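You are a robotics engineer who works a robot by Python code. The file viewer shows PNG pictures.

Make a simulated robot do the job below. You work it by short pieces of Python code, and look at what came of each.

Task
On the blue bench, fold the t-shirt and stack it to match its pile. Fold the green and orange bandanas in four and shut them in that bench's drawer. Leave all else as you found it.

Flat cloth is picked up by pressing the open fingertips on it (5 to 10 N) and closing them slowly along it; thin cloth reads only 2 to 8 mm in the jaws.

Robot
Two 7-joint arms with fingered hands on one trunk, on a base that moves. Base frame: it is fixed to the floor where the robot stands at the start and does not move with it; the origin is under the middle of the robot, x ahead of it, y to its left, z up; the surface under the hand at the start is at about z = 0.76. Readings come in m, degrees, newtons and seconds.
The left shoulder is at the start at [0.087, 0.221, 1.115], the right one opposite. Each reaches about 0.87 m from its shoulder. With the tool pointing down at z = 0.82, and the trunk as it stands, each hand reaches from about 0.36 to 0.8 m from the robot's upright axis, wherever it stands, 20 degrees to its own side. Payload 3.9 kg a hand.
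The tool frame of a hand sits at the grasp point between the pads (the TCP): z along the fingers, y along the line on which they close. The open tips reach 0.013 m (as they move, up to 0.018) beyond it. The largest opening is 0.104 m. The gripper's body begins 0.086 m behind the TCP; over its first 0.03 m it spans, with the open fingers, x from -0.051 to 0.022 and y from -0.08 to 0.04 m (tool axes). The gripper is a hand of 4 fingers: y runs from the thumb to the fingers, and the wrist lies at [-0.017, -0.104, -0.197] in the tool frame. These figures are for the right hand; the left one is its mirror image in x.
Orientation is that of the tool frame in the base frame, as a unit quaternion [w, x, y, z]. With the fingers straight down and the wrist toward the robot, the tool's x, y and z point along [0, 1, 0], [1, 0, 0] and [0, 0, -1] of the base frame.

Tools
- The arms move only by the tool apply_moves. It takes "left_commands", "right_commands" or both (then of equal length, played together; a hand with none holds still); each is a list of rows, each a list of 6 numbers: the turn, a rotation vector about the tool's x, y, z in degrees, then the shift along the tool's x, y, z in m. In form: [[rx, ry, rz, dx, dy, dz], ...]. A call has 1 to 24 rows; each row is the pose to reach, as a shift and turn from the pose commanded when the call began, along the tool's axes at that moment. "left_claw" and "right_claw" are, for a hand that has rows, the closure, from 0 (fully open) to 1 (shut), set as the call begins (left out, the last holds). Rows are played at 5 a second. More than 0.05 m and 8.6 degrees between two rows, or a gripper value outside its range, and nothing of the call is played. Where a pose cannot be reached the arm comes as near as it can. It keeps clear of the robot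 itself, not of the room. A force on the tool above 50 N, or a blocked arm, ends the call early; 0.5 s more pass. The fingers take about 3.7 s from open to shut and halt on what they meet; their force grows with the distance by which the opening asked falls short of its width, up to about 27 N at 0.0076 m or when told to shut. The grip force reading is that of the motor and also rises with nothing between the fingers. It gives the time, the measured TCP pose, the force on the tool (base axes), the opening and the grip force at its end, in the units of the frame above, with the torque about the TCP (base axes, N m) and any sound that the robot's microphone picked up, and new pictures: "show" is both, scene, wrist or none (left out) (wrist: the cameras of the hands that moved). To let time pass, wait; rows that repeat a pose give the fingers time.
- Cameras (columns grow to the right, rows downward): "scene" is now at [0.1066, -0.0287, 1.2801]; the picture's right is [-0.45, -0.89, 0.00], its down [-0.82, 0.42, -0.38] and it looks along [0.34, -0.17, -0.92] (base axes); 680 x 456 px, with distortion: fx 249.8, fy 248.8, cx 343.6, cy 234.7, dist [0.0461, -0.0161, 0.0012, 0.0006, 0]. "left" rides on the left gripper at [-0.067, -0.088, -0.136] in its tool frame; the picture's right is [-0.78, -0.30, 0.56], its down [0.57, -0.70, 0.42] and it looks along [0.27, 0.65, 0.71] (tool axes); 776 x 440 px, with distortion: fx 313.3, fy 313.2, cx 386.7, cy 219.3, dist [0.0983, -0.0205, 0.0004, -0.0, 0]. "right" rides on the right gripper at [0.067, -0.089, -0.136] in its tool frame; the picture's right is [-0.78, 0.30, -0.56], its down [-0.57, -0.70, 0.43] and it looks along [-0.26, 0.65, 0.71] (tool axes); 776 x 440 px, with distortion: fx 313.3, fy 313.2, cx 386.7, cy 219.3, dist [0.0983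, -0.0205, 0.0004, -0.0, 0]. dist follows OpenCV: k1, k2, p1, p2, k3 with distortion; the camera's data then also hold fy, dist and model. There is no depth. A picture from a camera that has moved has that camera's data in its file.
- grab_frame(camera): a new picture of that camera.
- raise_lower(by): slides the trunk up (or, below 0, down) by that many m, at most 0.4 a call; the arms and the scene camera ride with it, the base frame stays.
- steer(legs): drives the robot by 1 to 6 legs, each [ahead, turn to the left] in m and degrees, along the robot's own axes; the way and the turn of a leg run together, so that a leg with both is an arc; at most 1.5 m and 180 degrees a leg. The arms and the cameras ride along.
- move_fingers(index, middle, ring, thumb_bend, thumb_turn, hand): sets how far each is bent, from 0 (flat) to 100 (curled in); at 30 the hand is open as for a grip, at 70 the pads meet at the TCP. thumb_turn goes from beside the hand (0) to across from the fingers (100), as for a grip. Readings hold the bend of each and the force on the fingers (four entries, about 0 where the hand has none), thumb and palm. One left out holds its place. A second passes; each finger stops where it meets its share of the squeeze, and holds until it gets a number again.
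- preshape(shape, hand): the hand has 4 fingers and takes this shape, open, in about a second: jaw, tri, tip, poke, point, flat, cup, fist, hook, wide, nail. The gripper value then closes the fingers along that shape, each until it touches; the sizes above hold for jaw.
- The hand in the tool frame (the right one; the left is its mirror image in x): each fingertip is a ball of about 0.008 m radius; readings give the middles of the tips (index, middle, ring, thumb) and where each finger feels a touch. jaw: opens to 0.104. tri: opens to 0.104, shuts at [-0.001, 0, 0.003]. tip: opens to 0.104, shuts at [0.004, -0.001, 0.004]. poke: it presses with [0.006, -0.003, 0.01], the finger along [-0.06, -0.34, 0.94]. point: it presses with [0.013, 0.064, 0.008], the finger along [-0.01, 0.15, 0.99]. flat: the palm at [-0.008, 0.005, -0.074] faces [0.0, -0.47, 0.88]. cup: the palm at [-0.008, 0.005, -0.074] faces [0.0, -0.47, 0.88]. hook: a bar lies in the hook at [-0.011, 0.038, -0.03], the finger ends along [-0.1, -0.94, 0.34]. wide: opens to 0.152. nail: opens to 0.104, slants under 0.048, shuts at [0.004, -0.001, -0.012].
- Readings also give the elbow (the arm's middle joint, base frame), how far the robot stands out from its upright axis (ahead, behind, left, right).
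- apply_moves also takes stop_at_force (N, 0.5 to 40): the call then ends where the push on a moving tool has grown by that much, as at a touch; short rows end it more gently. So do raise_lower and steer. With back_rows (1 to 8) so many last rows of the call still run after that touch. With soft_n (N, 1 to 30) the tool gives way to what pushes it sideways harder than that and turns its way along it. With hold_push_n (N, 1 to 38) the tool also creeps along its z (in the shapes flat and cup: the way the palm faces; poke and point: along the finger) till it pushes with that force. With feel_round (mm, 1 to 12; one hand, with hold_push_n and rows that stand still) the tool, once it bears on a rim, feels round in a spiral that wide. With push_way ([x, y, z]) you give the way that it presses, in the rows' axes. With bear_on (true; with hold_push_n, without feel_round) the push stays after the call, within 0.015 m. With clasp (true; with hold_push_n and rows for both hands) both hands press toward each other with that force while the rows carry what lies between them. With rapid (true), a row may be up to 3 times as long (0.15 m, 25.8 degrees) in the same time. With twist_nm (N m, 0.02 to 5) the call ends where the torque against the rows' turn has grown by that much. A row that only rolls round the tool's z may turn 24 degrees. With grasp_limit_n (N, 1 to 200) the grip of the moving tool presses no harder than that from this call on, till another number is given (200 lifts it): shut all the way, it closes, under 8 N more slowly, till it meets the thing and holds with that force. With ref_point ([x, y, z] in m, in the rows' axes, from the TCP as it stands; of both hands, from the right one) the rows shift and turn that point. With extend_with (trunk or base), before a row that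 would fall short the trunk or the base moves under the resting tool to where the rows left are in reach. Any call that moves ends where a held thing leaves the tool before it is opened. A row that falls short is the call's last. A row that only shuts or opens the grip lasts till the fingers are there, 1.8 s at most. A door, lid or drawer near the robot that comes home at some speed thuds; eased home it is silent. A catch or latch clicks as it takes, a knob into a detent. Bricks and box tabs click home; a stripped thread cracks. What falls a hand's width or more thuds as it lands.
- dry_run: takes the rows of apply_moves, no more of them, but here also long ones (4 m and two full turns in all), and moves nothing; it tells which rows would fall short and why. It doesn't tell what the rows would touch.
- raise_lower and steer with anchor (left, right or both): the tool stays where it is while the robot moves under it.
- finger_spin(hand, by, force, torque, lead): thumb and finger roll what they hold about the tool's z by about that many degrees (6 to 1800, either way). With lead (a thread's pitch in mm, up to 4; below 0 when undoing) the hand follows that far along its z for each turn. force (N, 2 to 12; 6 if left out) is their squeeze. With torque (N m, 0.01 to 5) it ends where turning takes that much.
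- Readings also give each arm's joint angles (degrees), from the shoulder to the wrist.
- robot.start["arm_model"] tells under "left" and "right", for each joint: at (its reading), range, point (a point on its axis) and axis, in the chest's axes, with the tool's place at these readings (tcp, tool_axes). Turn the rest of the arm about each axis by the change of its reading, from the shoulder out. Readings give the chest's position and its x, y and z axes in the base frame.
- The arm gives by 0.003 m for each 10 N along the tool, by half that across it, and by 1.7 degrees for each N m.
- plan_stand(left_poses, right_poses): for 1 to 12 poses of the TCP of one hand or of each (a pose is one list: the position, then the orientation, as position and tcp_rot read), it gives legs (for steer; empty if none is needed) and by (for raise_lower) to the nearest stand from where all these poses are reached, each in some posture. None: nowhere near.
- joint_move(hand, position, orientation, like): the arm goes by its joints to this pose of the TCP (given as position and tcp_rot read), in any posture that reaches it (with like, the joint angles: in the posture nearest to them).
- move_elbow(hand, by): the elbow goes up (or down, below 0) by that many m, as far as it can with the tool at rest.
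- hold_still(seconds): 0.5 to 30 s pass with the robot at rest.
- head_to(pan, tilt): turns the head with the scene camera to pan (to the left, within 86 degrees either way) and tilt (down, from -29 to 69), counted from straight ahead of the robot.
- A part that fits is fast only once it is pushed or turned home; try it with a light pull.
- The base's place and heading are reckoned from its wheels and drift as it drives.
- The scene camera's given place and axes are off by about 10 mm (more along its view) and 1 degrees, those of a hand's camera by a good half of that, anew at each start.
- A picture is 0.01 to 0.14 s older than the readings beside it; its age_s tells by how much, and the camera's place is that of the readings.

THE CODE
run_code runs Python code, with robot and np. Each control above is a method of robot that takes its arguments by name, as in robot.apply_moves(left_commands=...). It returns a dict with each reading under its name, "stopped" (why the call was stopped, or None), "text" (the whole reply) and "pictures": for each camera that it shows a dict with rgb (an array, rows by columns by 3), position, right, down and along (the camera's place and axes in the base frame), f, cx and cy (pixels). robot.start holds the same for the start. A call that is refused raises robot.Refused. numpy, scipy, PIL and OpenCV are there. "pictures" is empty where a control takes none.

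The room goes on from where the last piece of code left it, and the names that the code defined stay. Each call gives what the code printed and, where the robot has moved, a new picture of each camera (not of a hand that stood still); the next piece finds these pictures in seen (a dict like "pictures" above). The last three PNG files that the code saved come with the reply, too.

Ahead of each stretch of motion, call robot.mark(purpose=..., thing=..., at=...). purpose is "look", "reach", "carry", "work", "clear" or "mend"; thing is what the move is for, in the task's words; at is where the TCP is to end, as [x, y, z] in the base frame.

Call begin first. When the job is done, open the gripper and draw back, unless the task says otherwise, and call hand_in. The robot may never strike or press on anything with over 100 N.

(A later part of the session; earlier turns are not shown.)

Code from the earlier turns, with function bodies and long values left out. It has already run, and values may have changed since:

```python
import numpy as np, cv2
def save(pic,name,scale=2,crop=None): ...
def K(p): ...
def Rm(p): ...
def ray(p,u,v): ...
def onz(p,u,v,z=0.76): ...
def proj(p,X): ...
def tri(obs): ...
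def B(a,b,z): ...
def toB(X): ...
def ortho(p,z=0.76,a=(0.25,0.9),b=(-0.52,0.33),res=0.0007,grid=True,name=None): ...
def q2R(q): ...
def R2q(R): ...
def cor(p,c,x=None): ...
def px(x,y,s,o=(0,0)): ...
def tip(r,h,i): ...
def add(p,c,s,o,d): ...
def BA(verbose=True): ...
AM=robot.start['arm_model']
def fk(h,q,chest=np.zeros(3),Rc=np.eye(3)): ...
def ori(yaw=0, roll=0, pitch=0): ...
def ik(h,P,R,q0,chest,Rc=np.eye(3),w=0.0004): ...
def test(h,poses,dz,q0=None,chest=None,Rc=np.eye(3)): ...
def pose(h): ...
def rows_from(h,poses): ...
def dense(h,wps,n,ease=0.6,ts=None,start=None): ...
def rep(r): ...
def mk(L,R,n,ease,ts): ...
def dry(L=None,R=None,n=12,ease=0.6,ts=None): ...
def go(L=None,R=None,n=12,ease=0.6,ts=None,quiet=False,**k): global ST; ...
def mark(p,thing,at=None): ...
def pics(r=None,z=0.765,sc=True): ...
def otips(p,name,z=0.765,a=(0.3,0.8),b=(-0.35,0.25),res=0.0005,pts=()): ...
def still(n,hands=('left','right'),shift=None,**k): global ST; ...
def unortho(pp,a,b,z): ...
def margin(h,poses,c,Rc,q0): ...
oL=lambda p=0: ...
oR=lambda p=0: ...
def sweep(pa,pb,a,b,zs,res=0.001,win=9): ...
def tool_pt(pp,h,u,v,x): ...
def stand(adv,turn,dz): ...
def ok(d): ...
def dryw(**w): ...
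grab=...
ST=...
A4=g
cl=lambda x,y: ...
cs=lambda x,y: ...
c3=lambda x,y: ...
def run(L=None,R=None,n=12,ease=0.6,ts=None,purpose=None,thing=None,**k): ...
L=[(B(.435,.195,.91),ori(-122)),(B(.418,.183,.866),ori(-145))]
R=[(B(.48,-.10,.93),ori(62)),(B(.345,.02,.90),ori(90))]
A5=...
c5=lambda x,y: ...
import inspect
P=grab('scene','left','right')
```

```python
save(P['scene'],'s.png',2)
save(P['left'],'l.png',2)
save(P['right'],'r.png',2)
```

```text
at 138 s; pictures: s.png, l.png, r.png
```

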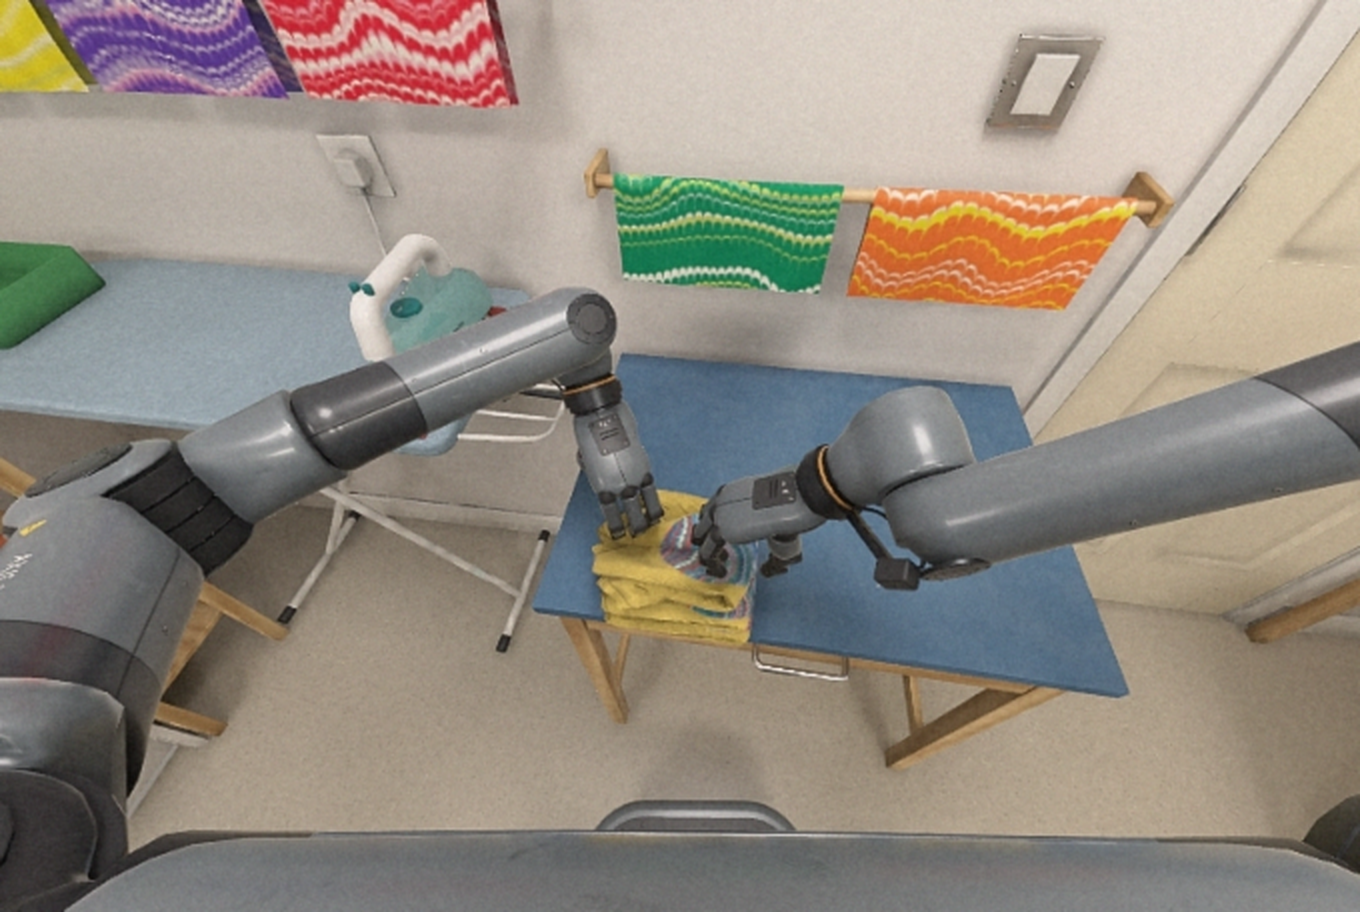

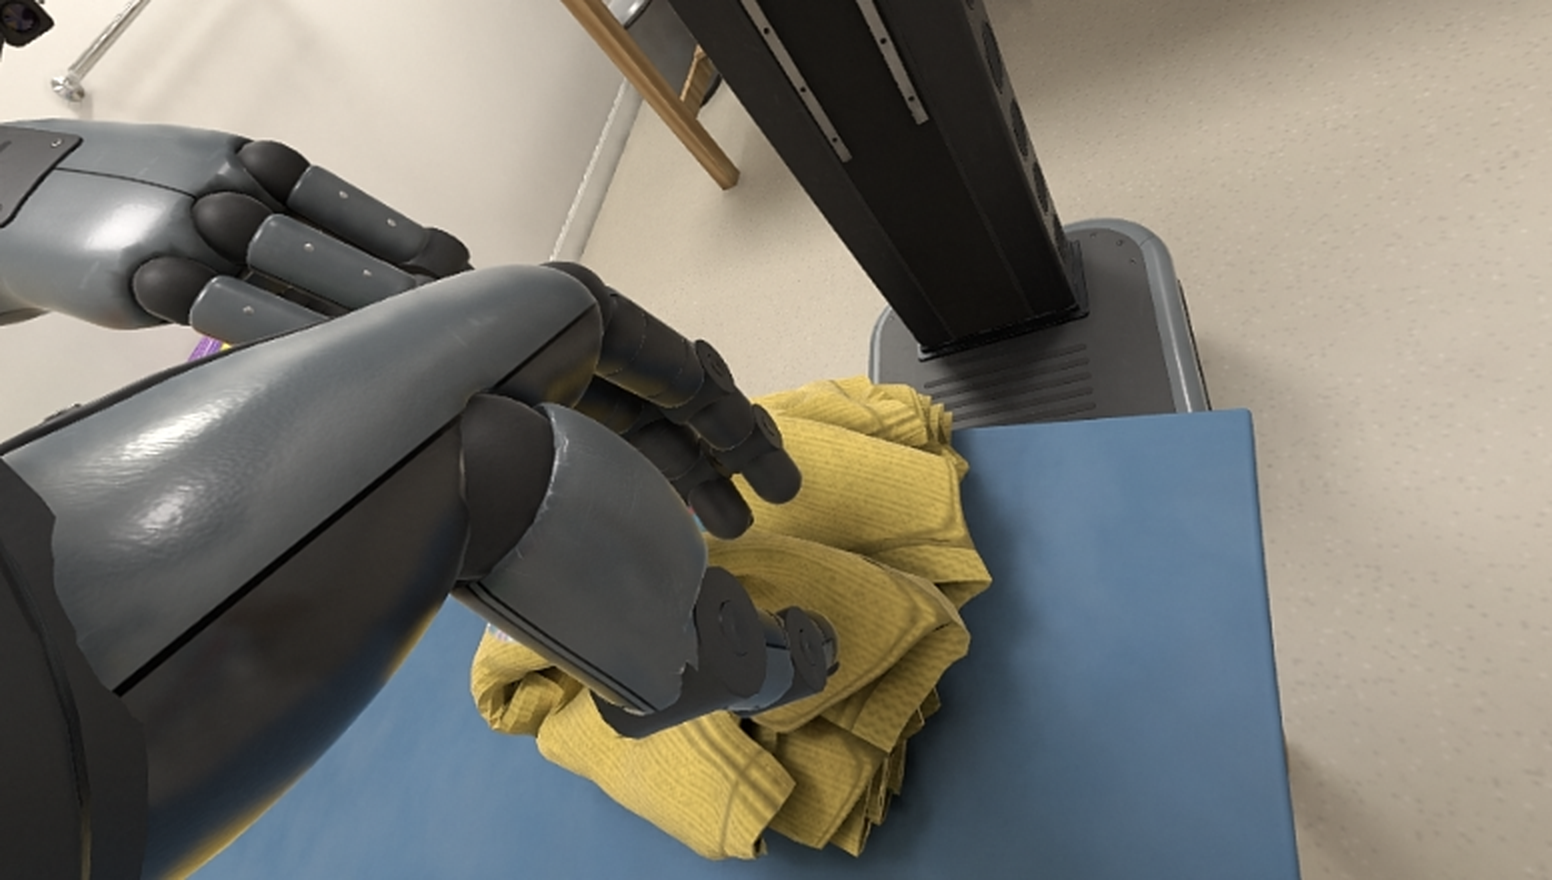

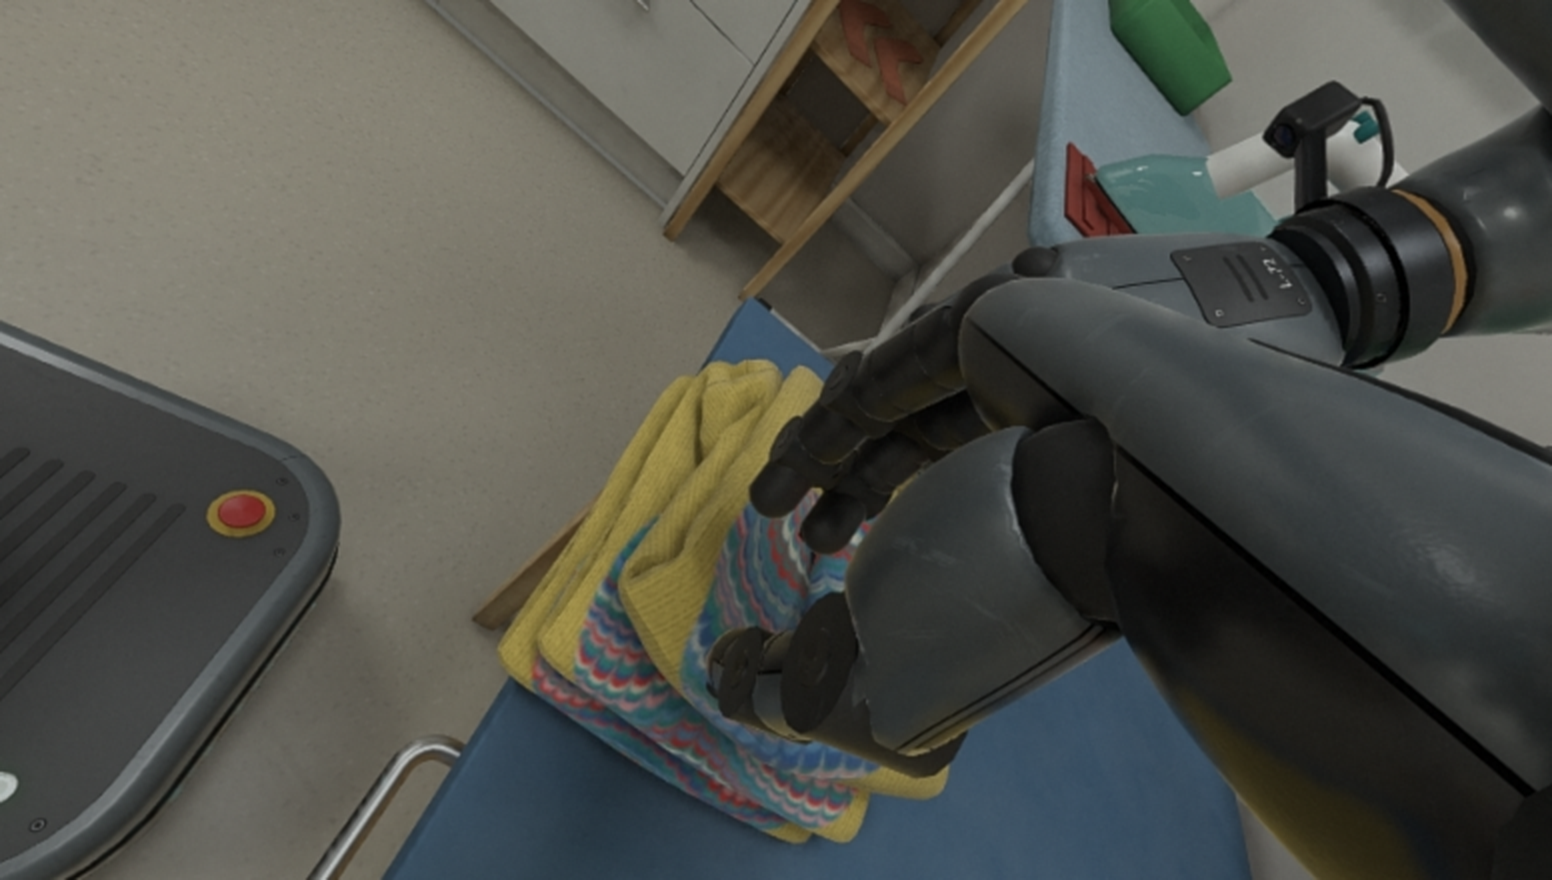

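```python
save(P['left'],'l.png',5,crop=(220,170,520,440))
otips(P['left'],'o.png',z=0.81,a=(0.28,0.56),b=(-0.05,0.28),res=0.0003)
```

```text
at 138 s; pictures: l.png, o.png
```

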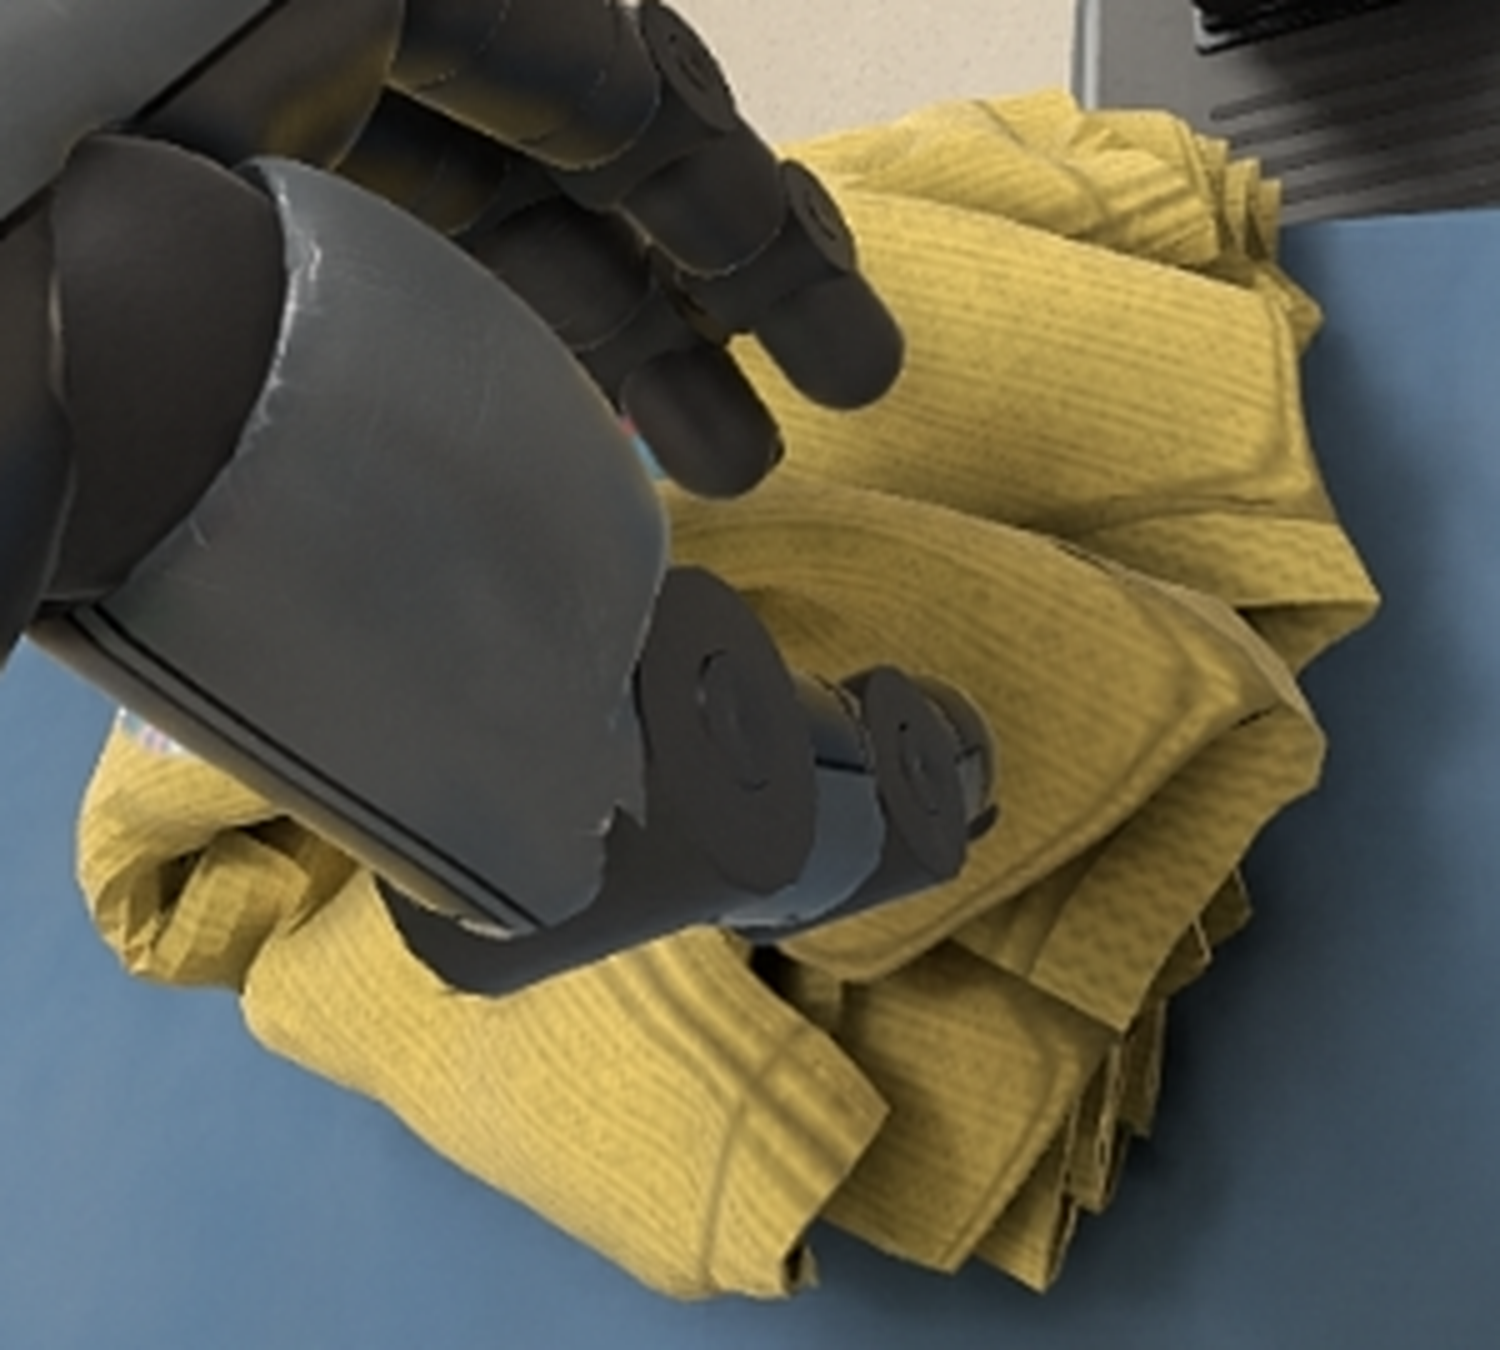

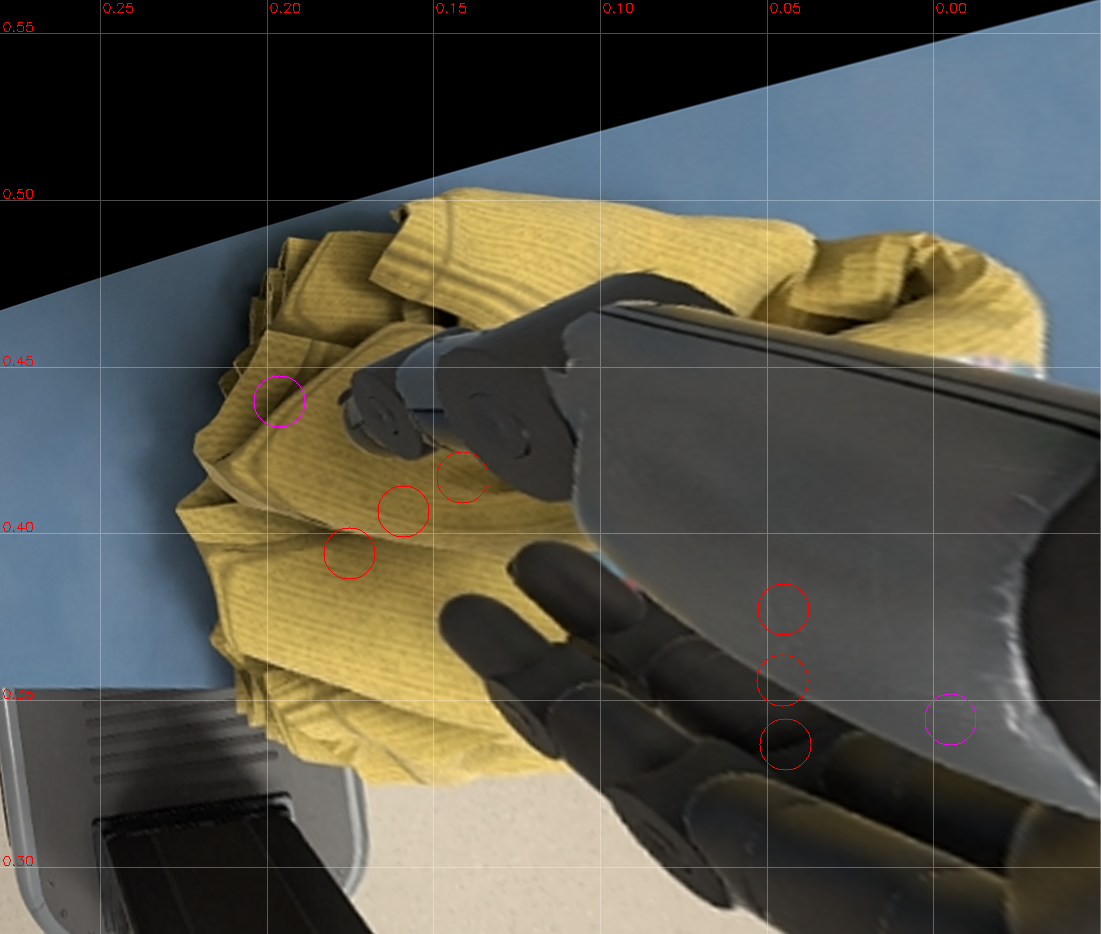

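```python
def tipsat(h,Pb,R):
    return [toB(B(*Pb)+R@np.array(t)) for t in ST[h+'_fingertips']]
Pb=(0.414,0.180,0.83);R=ori(-162)
T=tipsat('left',Pb,R);print(np.round(T,3))
otips(P['left'],'o.png',z=0.812,a=(0.30,0.52),b=(0.05,0.26),res=0.00025,pts=T)
dry(L=[(B(*Pb),R)],n=5)
R2=ori(-90,-20)
for Pq,Rq in [((0.44,0.185,0.86),ori(-150)),((0.485,0.18,0.85),ori(-110,-10)),((0.485,0.18,0.83),ori(-90,-20))]:
    q,e,ea,pts=ik('left',B(*Pq),Rq,ST['left_joint angles'],np.array(ST['chest position']),stand(0,0,0)[1]);print(q.round(),round(e,4),round(ea,1),toB(pts[3]).round(2),toB(pts[5]).round(2))
print(AM['left']['range'],AM['right']['range'])
save(P['scene'],'s.png',6,crop=(270,220,410,340))
```

```text
[[0.388 0.181 0.826]
 [0.395 0.162 0.826]
 [0.4   0.142 0.831]
 [0.437 0.187 0.827]]
every row is in reach
left fingertips at the last pose, as now bent (base frame): [[0.417, 0.098, 0.826], [0.419, 0.078, 0.826], [0.42, 0.057, 0.83], [0.466, 0.094, 0.827]]
[  70.   48.  -75.   90.  119.  -89. -105.] 0.0 0.0 [0.26 0.42 1.15] [0.54 0.22 1.06]
[ 49.  47. -49.  88. 111. -78. -82.] 0.0 0.0 [0.21 0.44 1.08] [0.54 0.31 1.03]
[ 33.  44. -34.  90. 107. -71. -72.] 0.0 0.0 [0.16 0.44 1.02] [0.5  0.35 0.98]
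[[-66.0, 170.0], [-23.0, 147.0], [-147.0, 147.0], [2.0, 144.0], [-164.0, 164.0], [-115.0, 115.0], [-172.0, 172.0]] [[-66.0, 170.0], [-23.0, 147.0], [-147.0, 147.0], [2.0, 144.0], [-164.0, 164.0], [-115.0, 115.0], [-172.0, 172.0]]
at 138 s; pictures: scene, o.png, s.png
```

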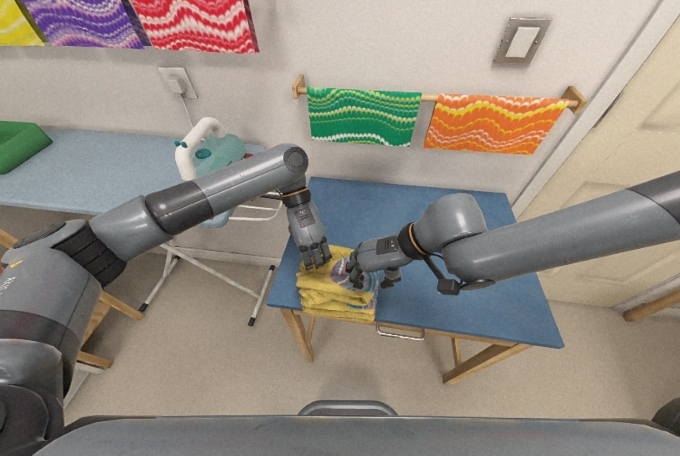

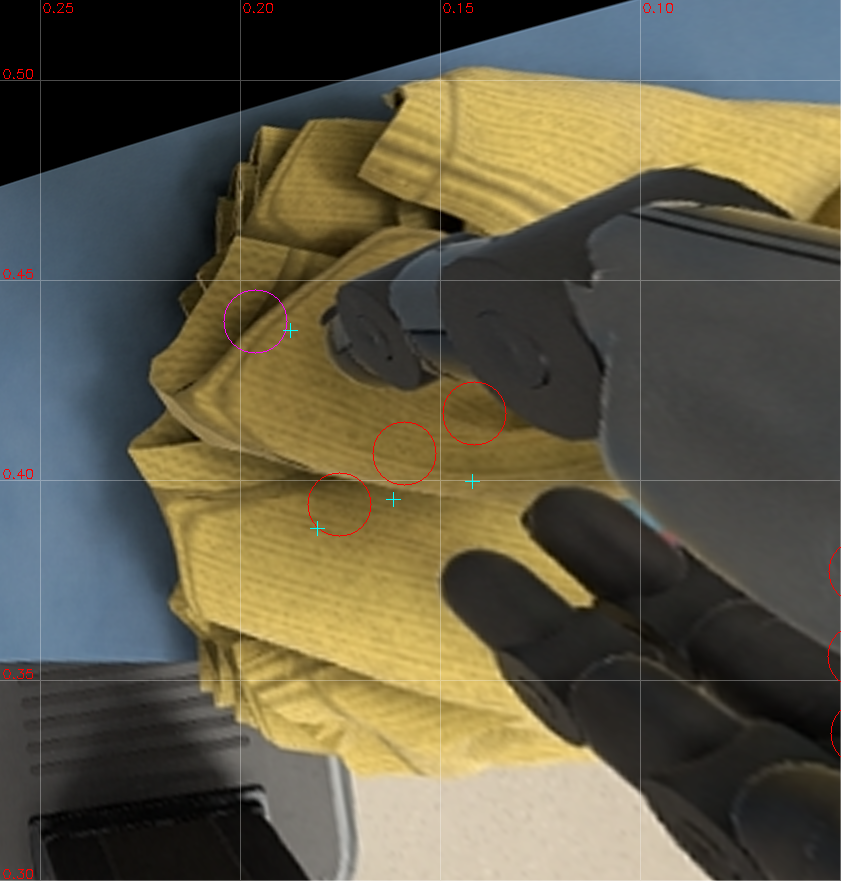

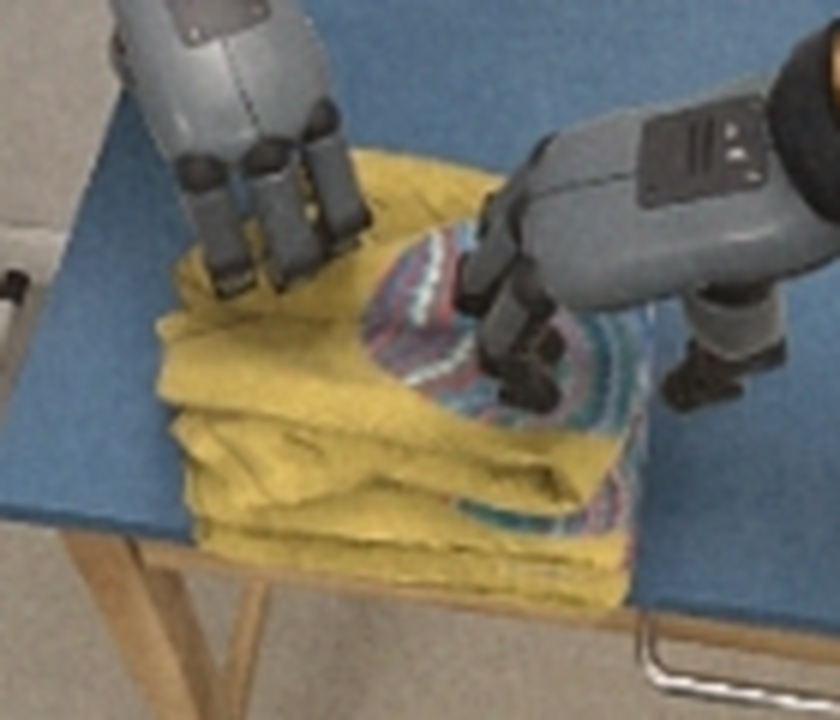

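```python
R=ori(-166)
if run(L=[(B(0.413,0.179,0.848),ori(-160)),(B(0.412,0.178,0.828),R)],n=6,purpose='mend',thing='t-shirt'):
    still(5,hands=('left',),hold_push_n=3.5,show='both')
    P=pics();save(P['left'],'l.png',4,crop=(220,150,560,440));save(P['scene'],'s.png',6,crop=(270,220,410,340))
```

```text
stopped: None t 139.4
  left P [0.4115 0.1787 0.8276] z [ 0.  0. -1.] y [-0.97 -0.24  0.  ] F [ 0.   0.  -0.2] gap 0.0342 grip 0.0 ff [0.1, 0.0, 0.0, 0.0, 0.0, 0.0] 
      q [54.7, 40.2, -60.8, 94.0, 101.0, -103.6, -110.8] elb [0.24 0.4  1.08]
  right P [0.3452 0.0201 0.8995] z [ 0.  0. -1.] y [0. 1. 0.] F [-0.2  0.5  0.3] gap 0.0333 grip 0.0 ff [0.1, 0.0, 0.0, 0.0, 0.0, 0.0] 
      q [102.4, 73.1, -124.9, 143.7, 60.3, -16.3, 18.5] elb [ 0.3  -0.37  1.3 ]
  extra {"left joints allow a turn about the tool's z of": [70.0, -210.0]}
  base [-0.0203, 0.0186, -3.7] chest [-0.021, 0.0183, 1.1839]
stopped: None t 140.7
  left P [0.4116 0.1788 0.8221] z [ 0.  0. -1.] y [-0.97 -0.24  0.  ] F [-0.1  0.2  0.5] gap 0.0342 grip 0.1 ff [0.0, 0.1, 0.0, 0.1, 0.1, 0.0] 
      q [54.4, 39.9, -61.2, 93.4, 100.4, -103.2, -111.2] elb [0.24 0.4  1.07]
  right P [0.3452 0.0201 0.8994] z [ 0.  0. -1.] y [0. 1. 0.] F [-0.2  0.5  0.3] gap 0.0333 grip 0.1 ff [0.1, 0.0, 0.0, 0.0, 0.0, 0.1] 
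      q [102.4, 73.1, -124.9, 143.7, 60.3, -16.3, 18.5] elb [ 0.3  -0.37  1.3 ]
  extra {'left_mean force': [0.01, 0.09, 0.02], 'right_mean force': [-0.09, 0.48, 0.27], "left joints allow a turn about the tool's z of": [70.0, -210.0]}
  base [-0.0203, 0.0186, -3.7] chest [-0.0209, 0.0183, 1.1839]
at 141 s; pictures: scene, left, l.png, s.png
```

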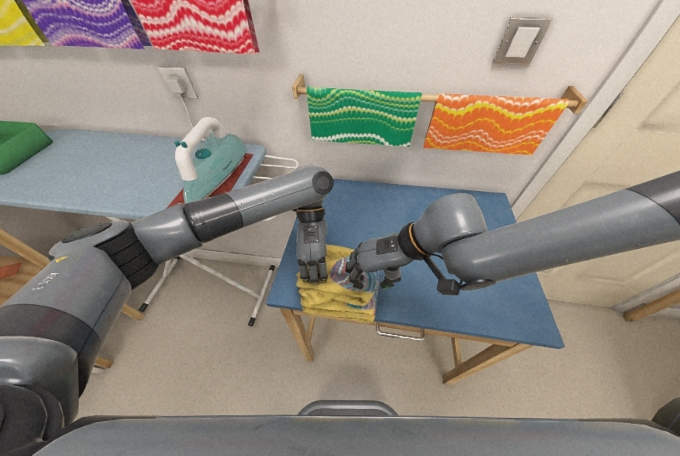

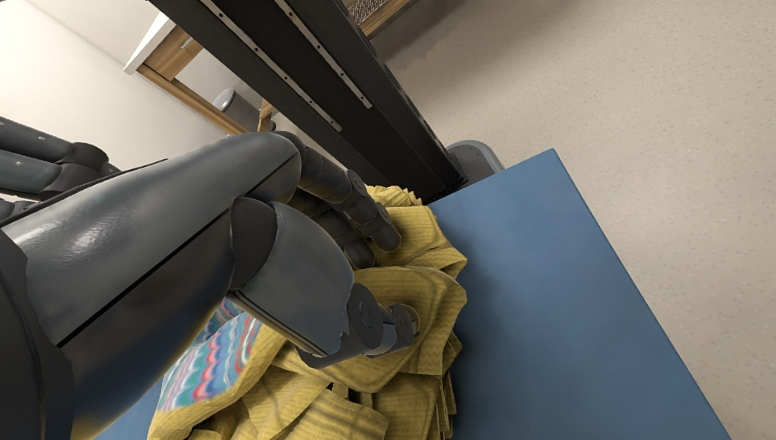

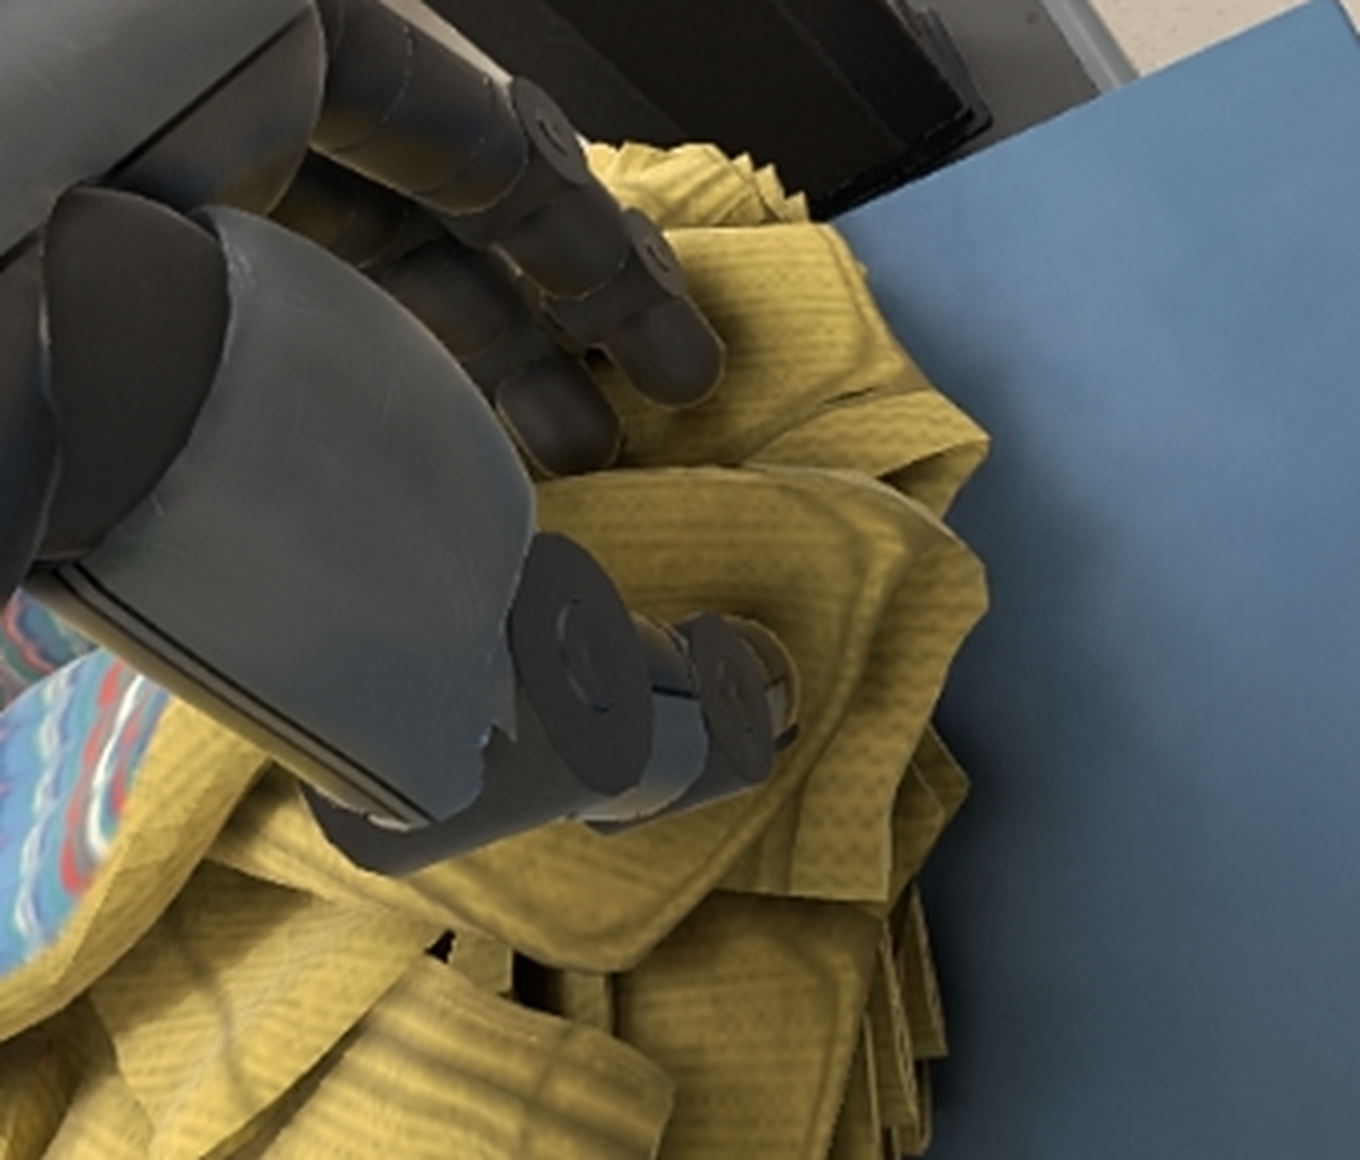

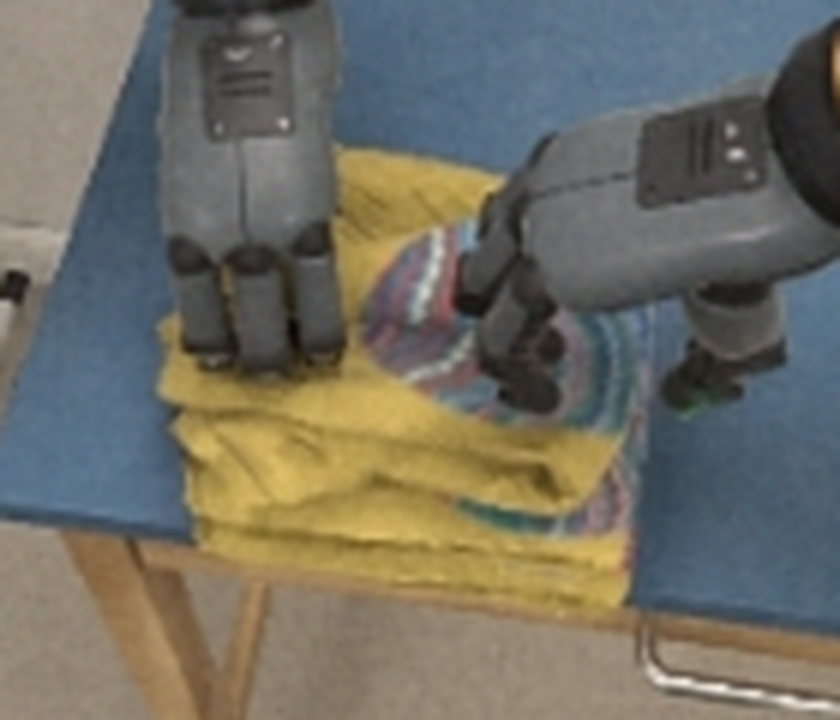

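```python
mark('mend','t-shirt',B(0.408,0.178,0.818))
still(9,hands=('left',),shift={'left':B(-0.004,-0.001,-0.004)},_m=4,left_claw=1.0,show='both')
P=pics();save(P['left'],'l.png',4,crop=(220,150,560,440));save(P['scene'],'s.png',6,crop=(270,220,410,340))
```

```text
stopped: None t 143.2
  left P [0.4068 0.1779 0.8189] z [ 0. -0. -1.] y [-0.97 -0.24  0.  ] F [-1.4  0.2  3.5] gap 0.0 grip 26.9 ff [0.0, 0.1, 0.0, 0.1, 0.0, 0.1] 
      q [53.8, 40.1, -61.3, 94.3, 100.1, -102.8, -110.9] elb [0.24 0.4  1.07]
  right P [0.3454 0.0203 0.8997] z [ 0.  0. -1.] y [0. 1. 0.] F [-0.2  0.5  0.2] gap 0.0333 grip 0.0 ff [0.1, 0.1, 0.0, 0.0, 0.0, 0.0] 
      q [102.6, 73.0, -125.0, 143.6, 60.6, -16.2, 18.3] elb [ 0.3  -0.37  1.3 ]
  extra {'left_mean force': [-1.2, 0.65, 4.52], 'right_mean force': [-0.15, 0.48, 0.25], "left joints allow a turn about the tool's z of": [60.0, -210.0]}
  base [-0.0203, 0.0186, -3.7] chest [-0.0217, 0.0186, 1.1838]
at 143 s; pictures: scene, left, l.png, s.png
```

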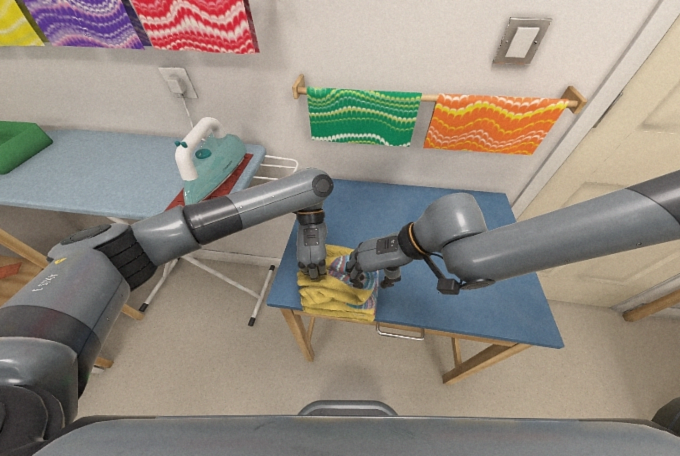

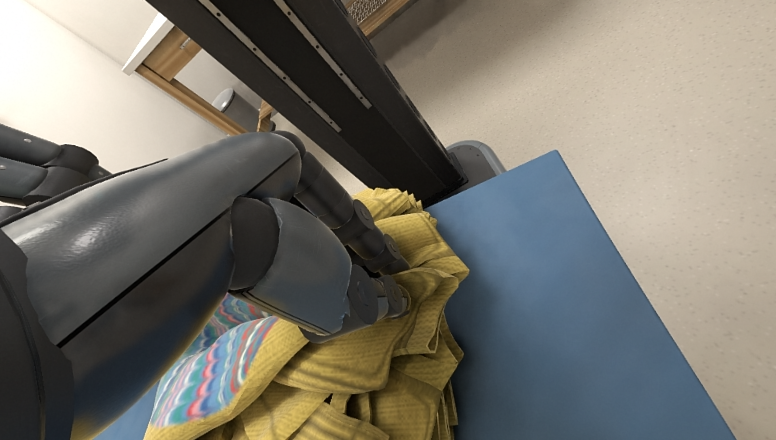

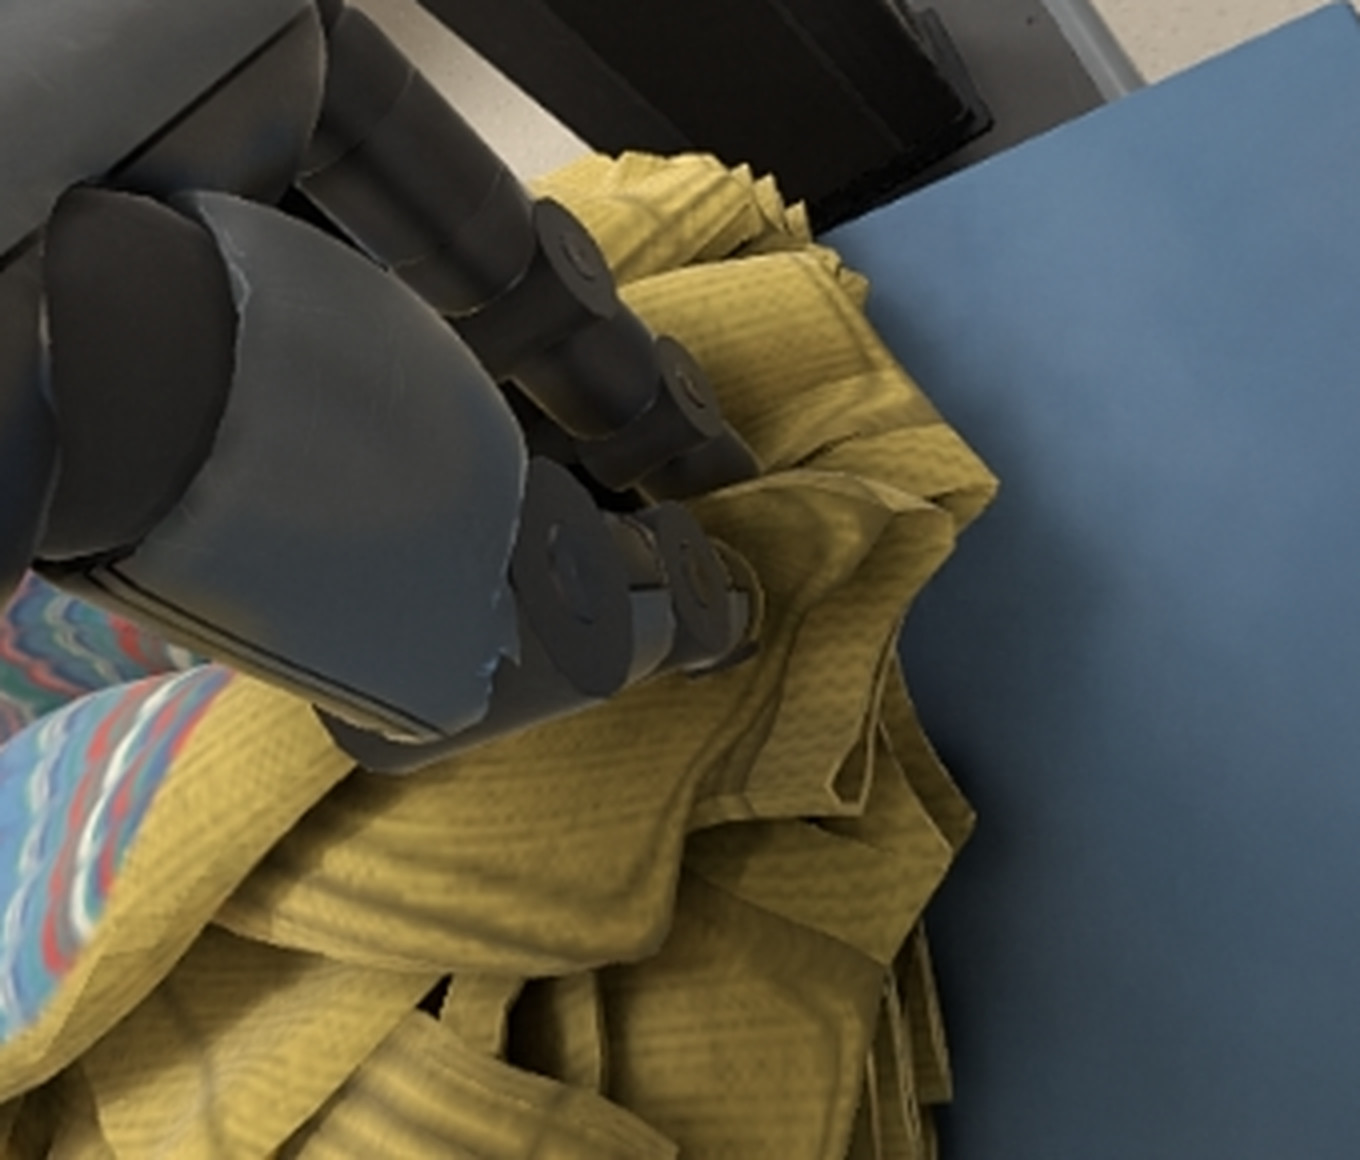

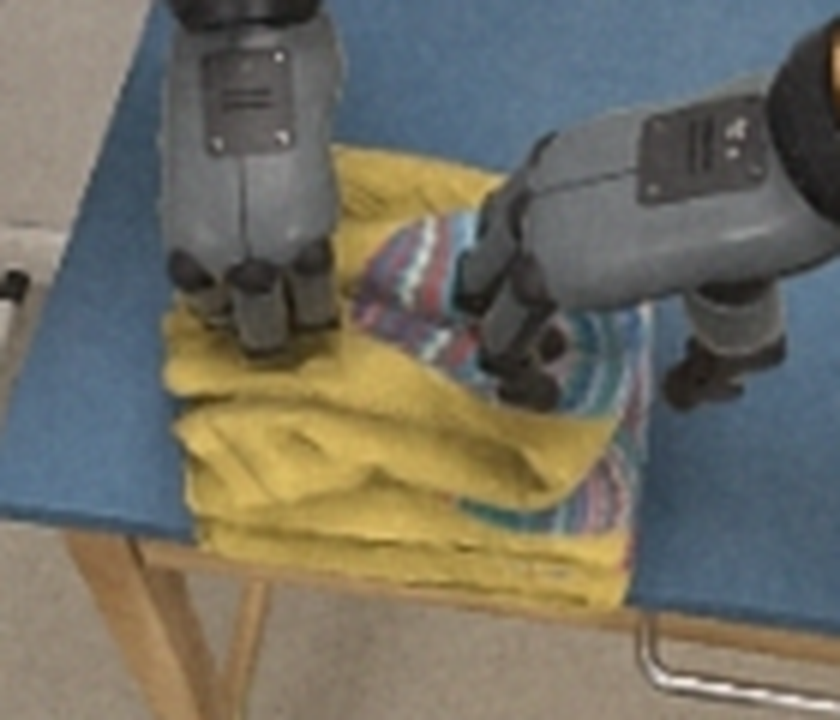

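```python
if run(L=[(B(0.412,0.176,0.838),ori(-164)),(B(0.44,0.17,0.855),ori(-150))],n=6,purpose='mend',thing='t-shirt',show='both'):
    P=pics();save(P['left'],'l.png',3,crop=(160,100,620,440));save(P['scene'],'s.png',6,crop=(270,220,410,340))
    Q=grab('right');save(Q['right'],'r.png',4,crop=(220,140,520,440))
```

```text
stopped: None t 144.9
  left P [0.4398 0.1694 0.8537] z [-0.01  0.01 -1.  ] y [-0.87 -0.49  0.  ] F [-0.2  0.2 -0.4] gap 0.0 grip 26.8 ff [0.0, 0.1, 0.1, 0.1, 0.1, 0.1] 
      q [58.8, 41.2, -60.1, 89.8, 106.9, -97.9, -99.8] elb [0.25 0.4  1.1 ]
  right P [0.3457 0.02   0.8995] z [ 0.  0. -1.] y [0. 1. 0.] F [-0.2  0.5  0.3] gap 0.0333 grip 0.1 ff [0.0, 0.0, 0.0, 0.1, 0.1, 0.0] 
      q [102.5, 73.0, -125.0, 143.6, 60.5, -16.2, 18.4] elb [ 0.3  -0.37  1.3 ]
  extra {"left joints allow a turn about the tool's z of": [90.0, -200.0]}
  base [-0.0203, 0.0186, -3.7] chest [-0.0212, 0.0185, 1.1843]
at 145 s; pictures: scene, left, l.png, s.png, r.png
```

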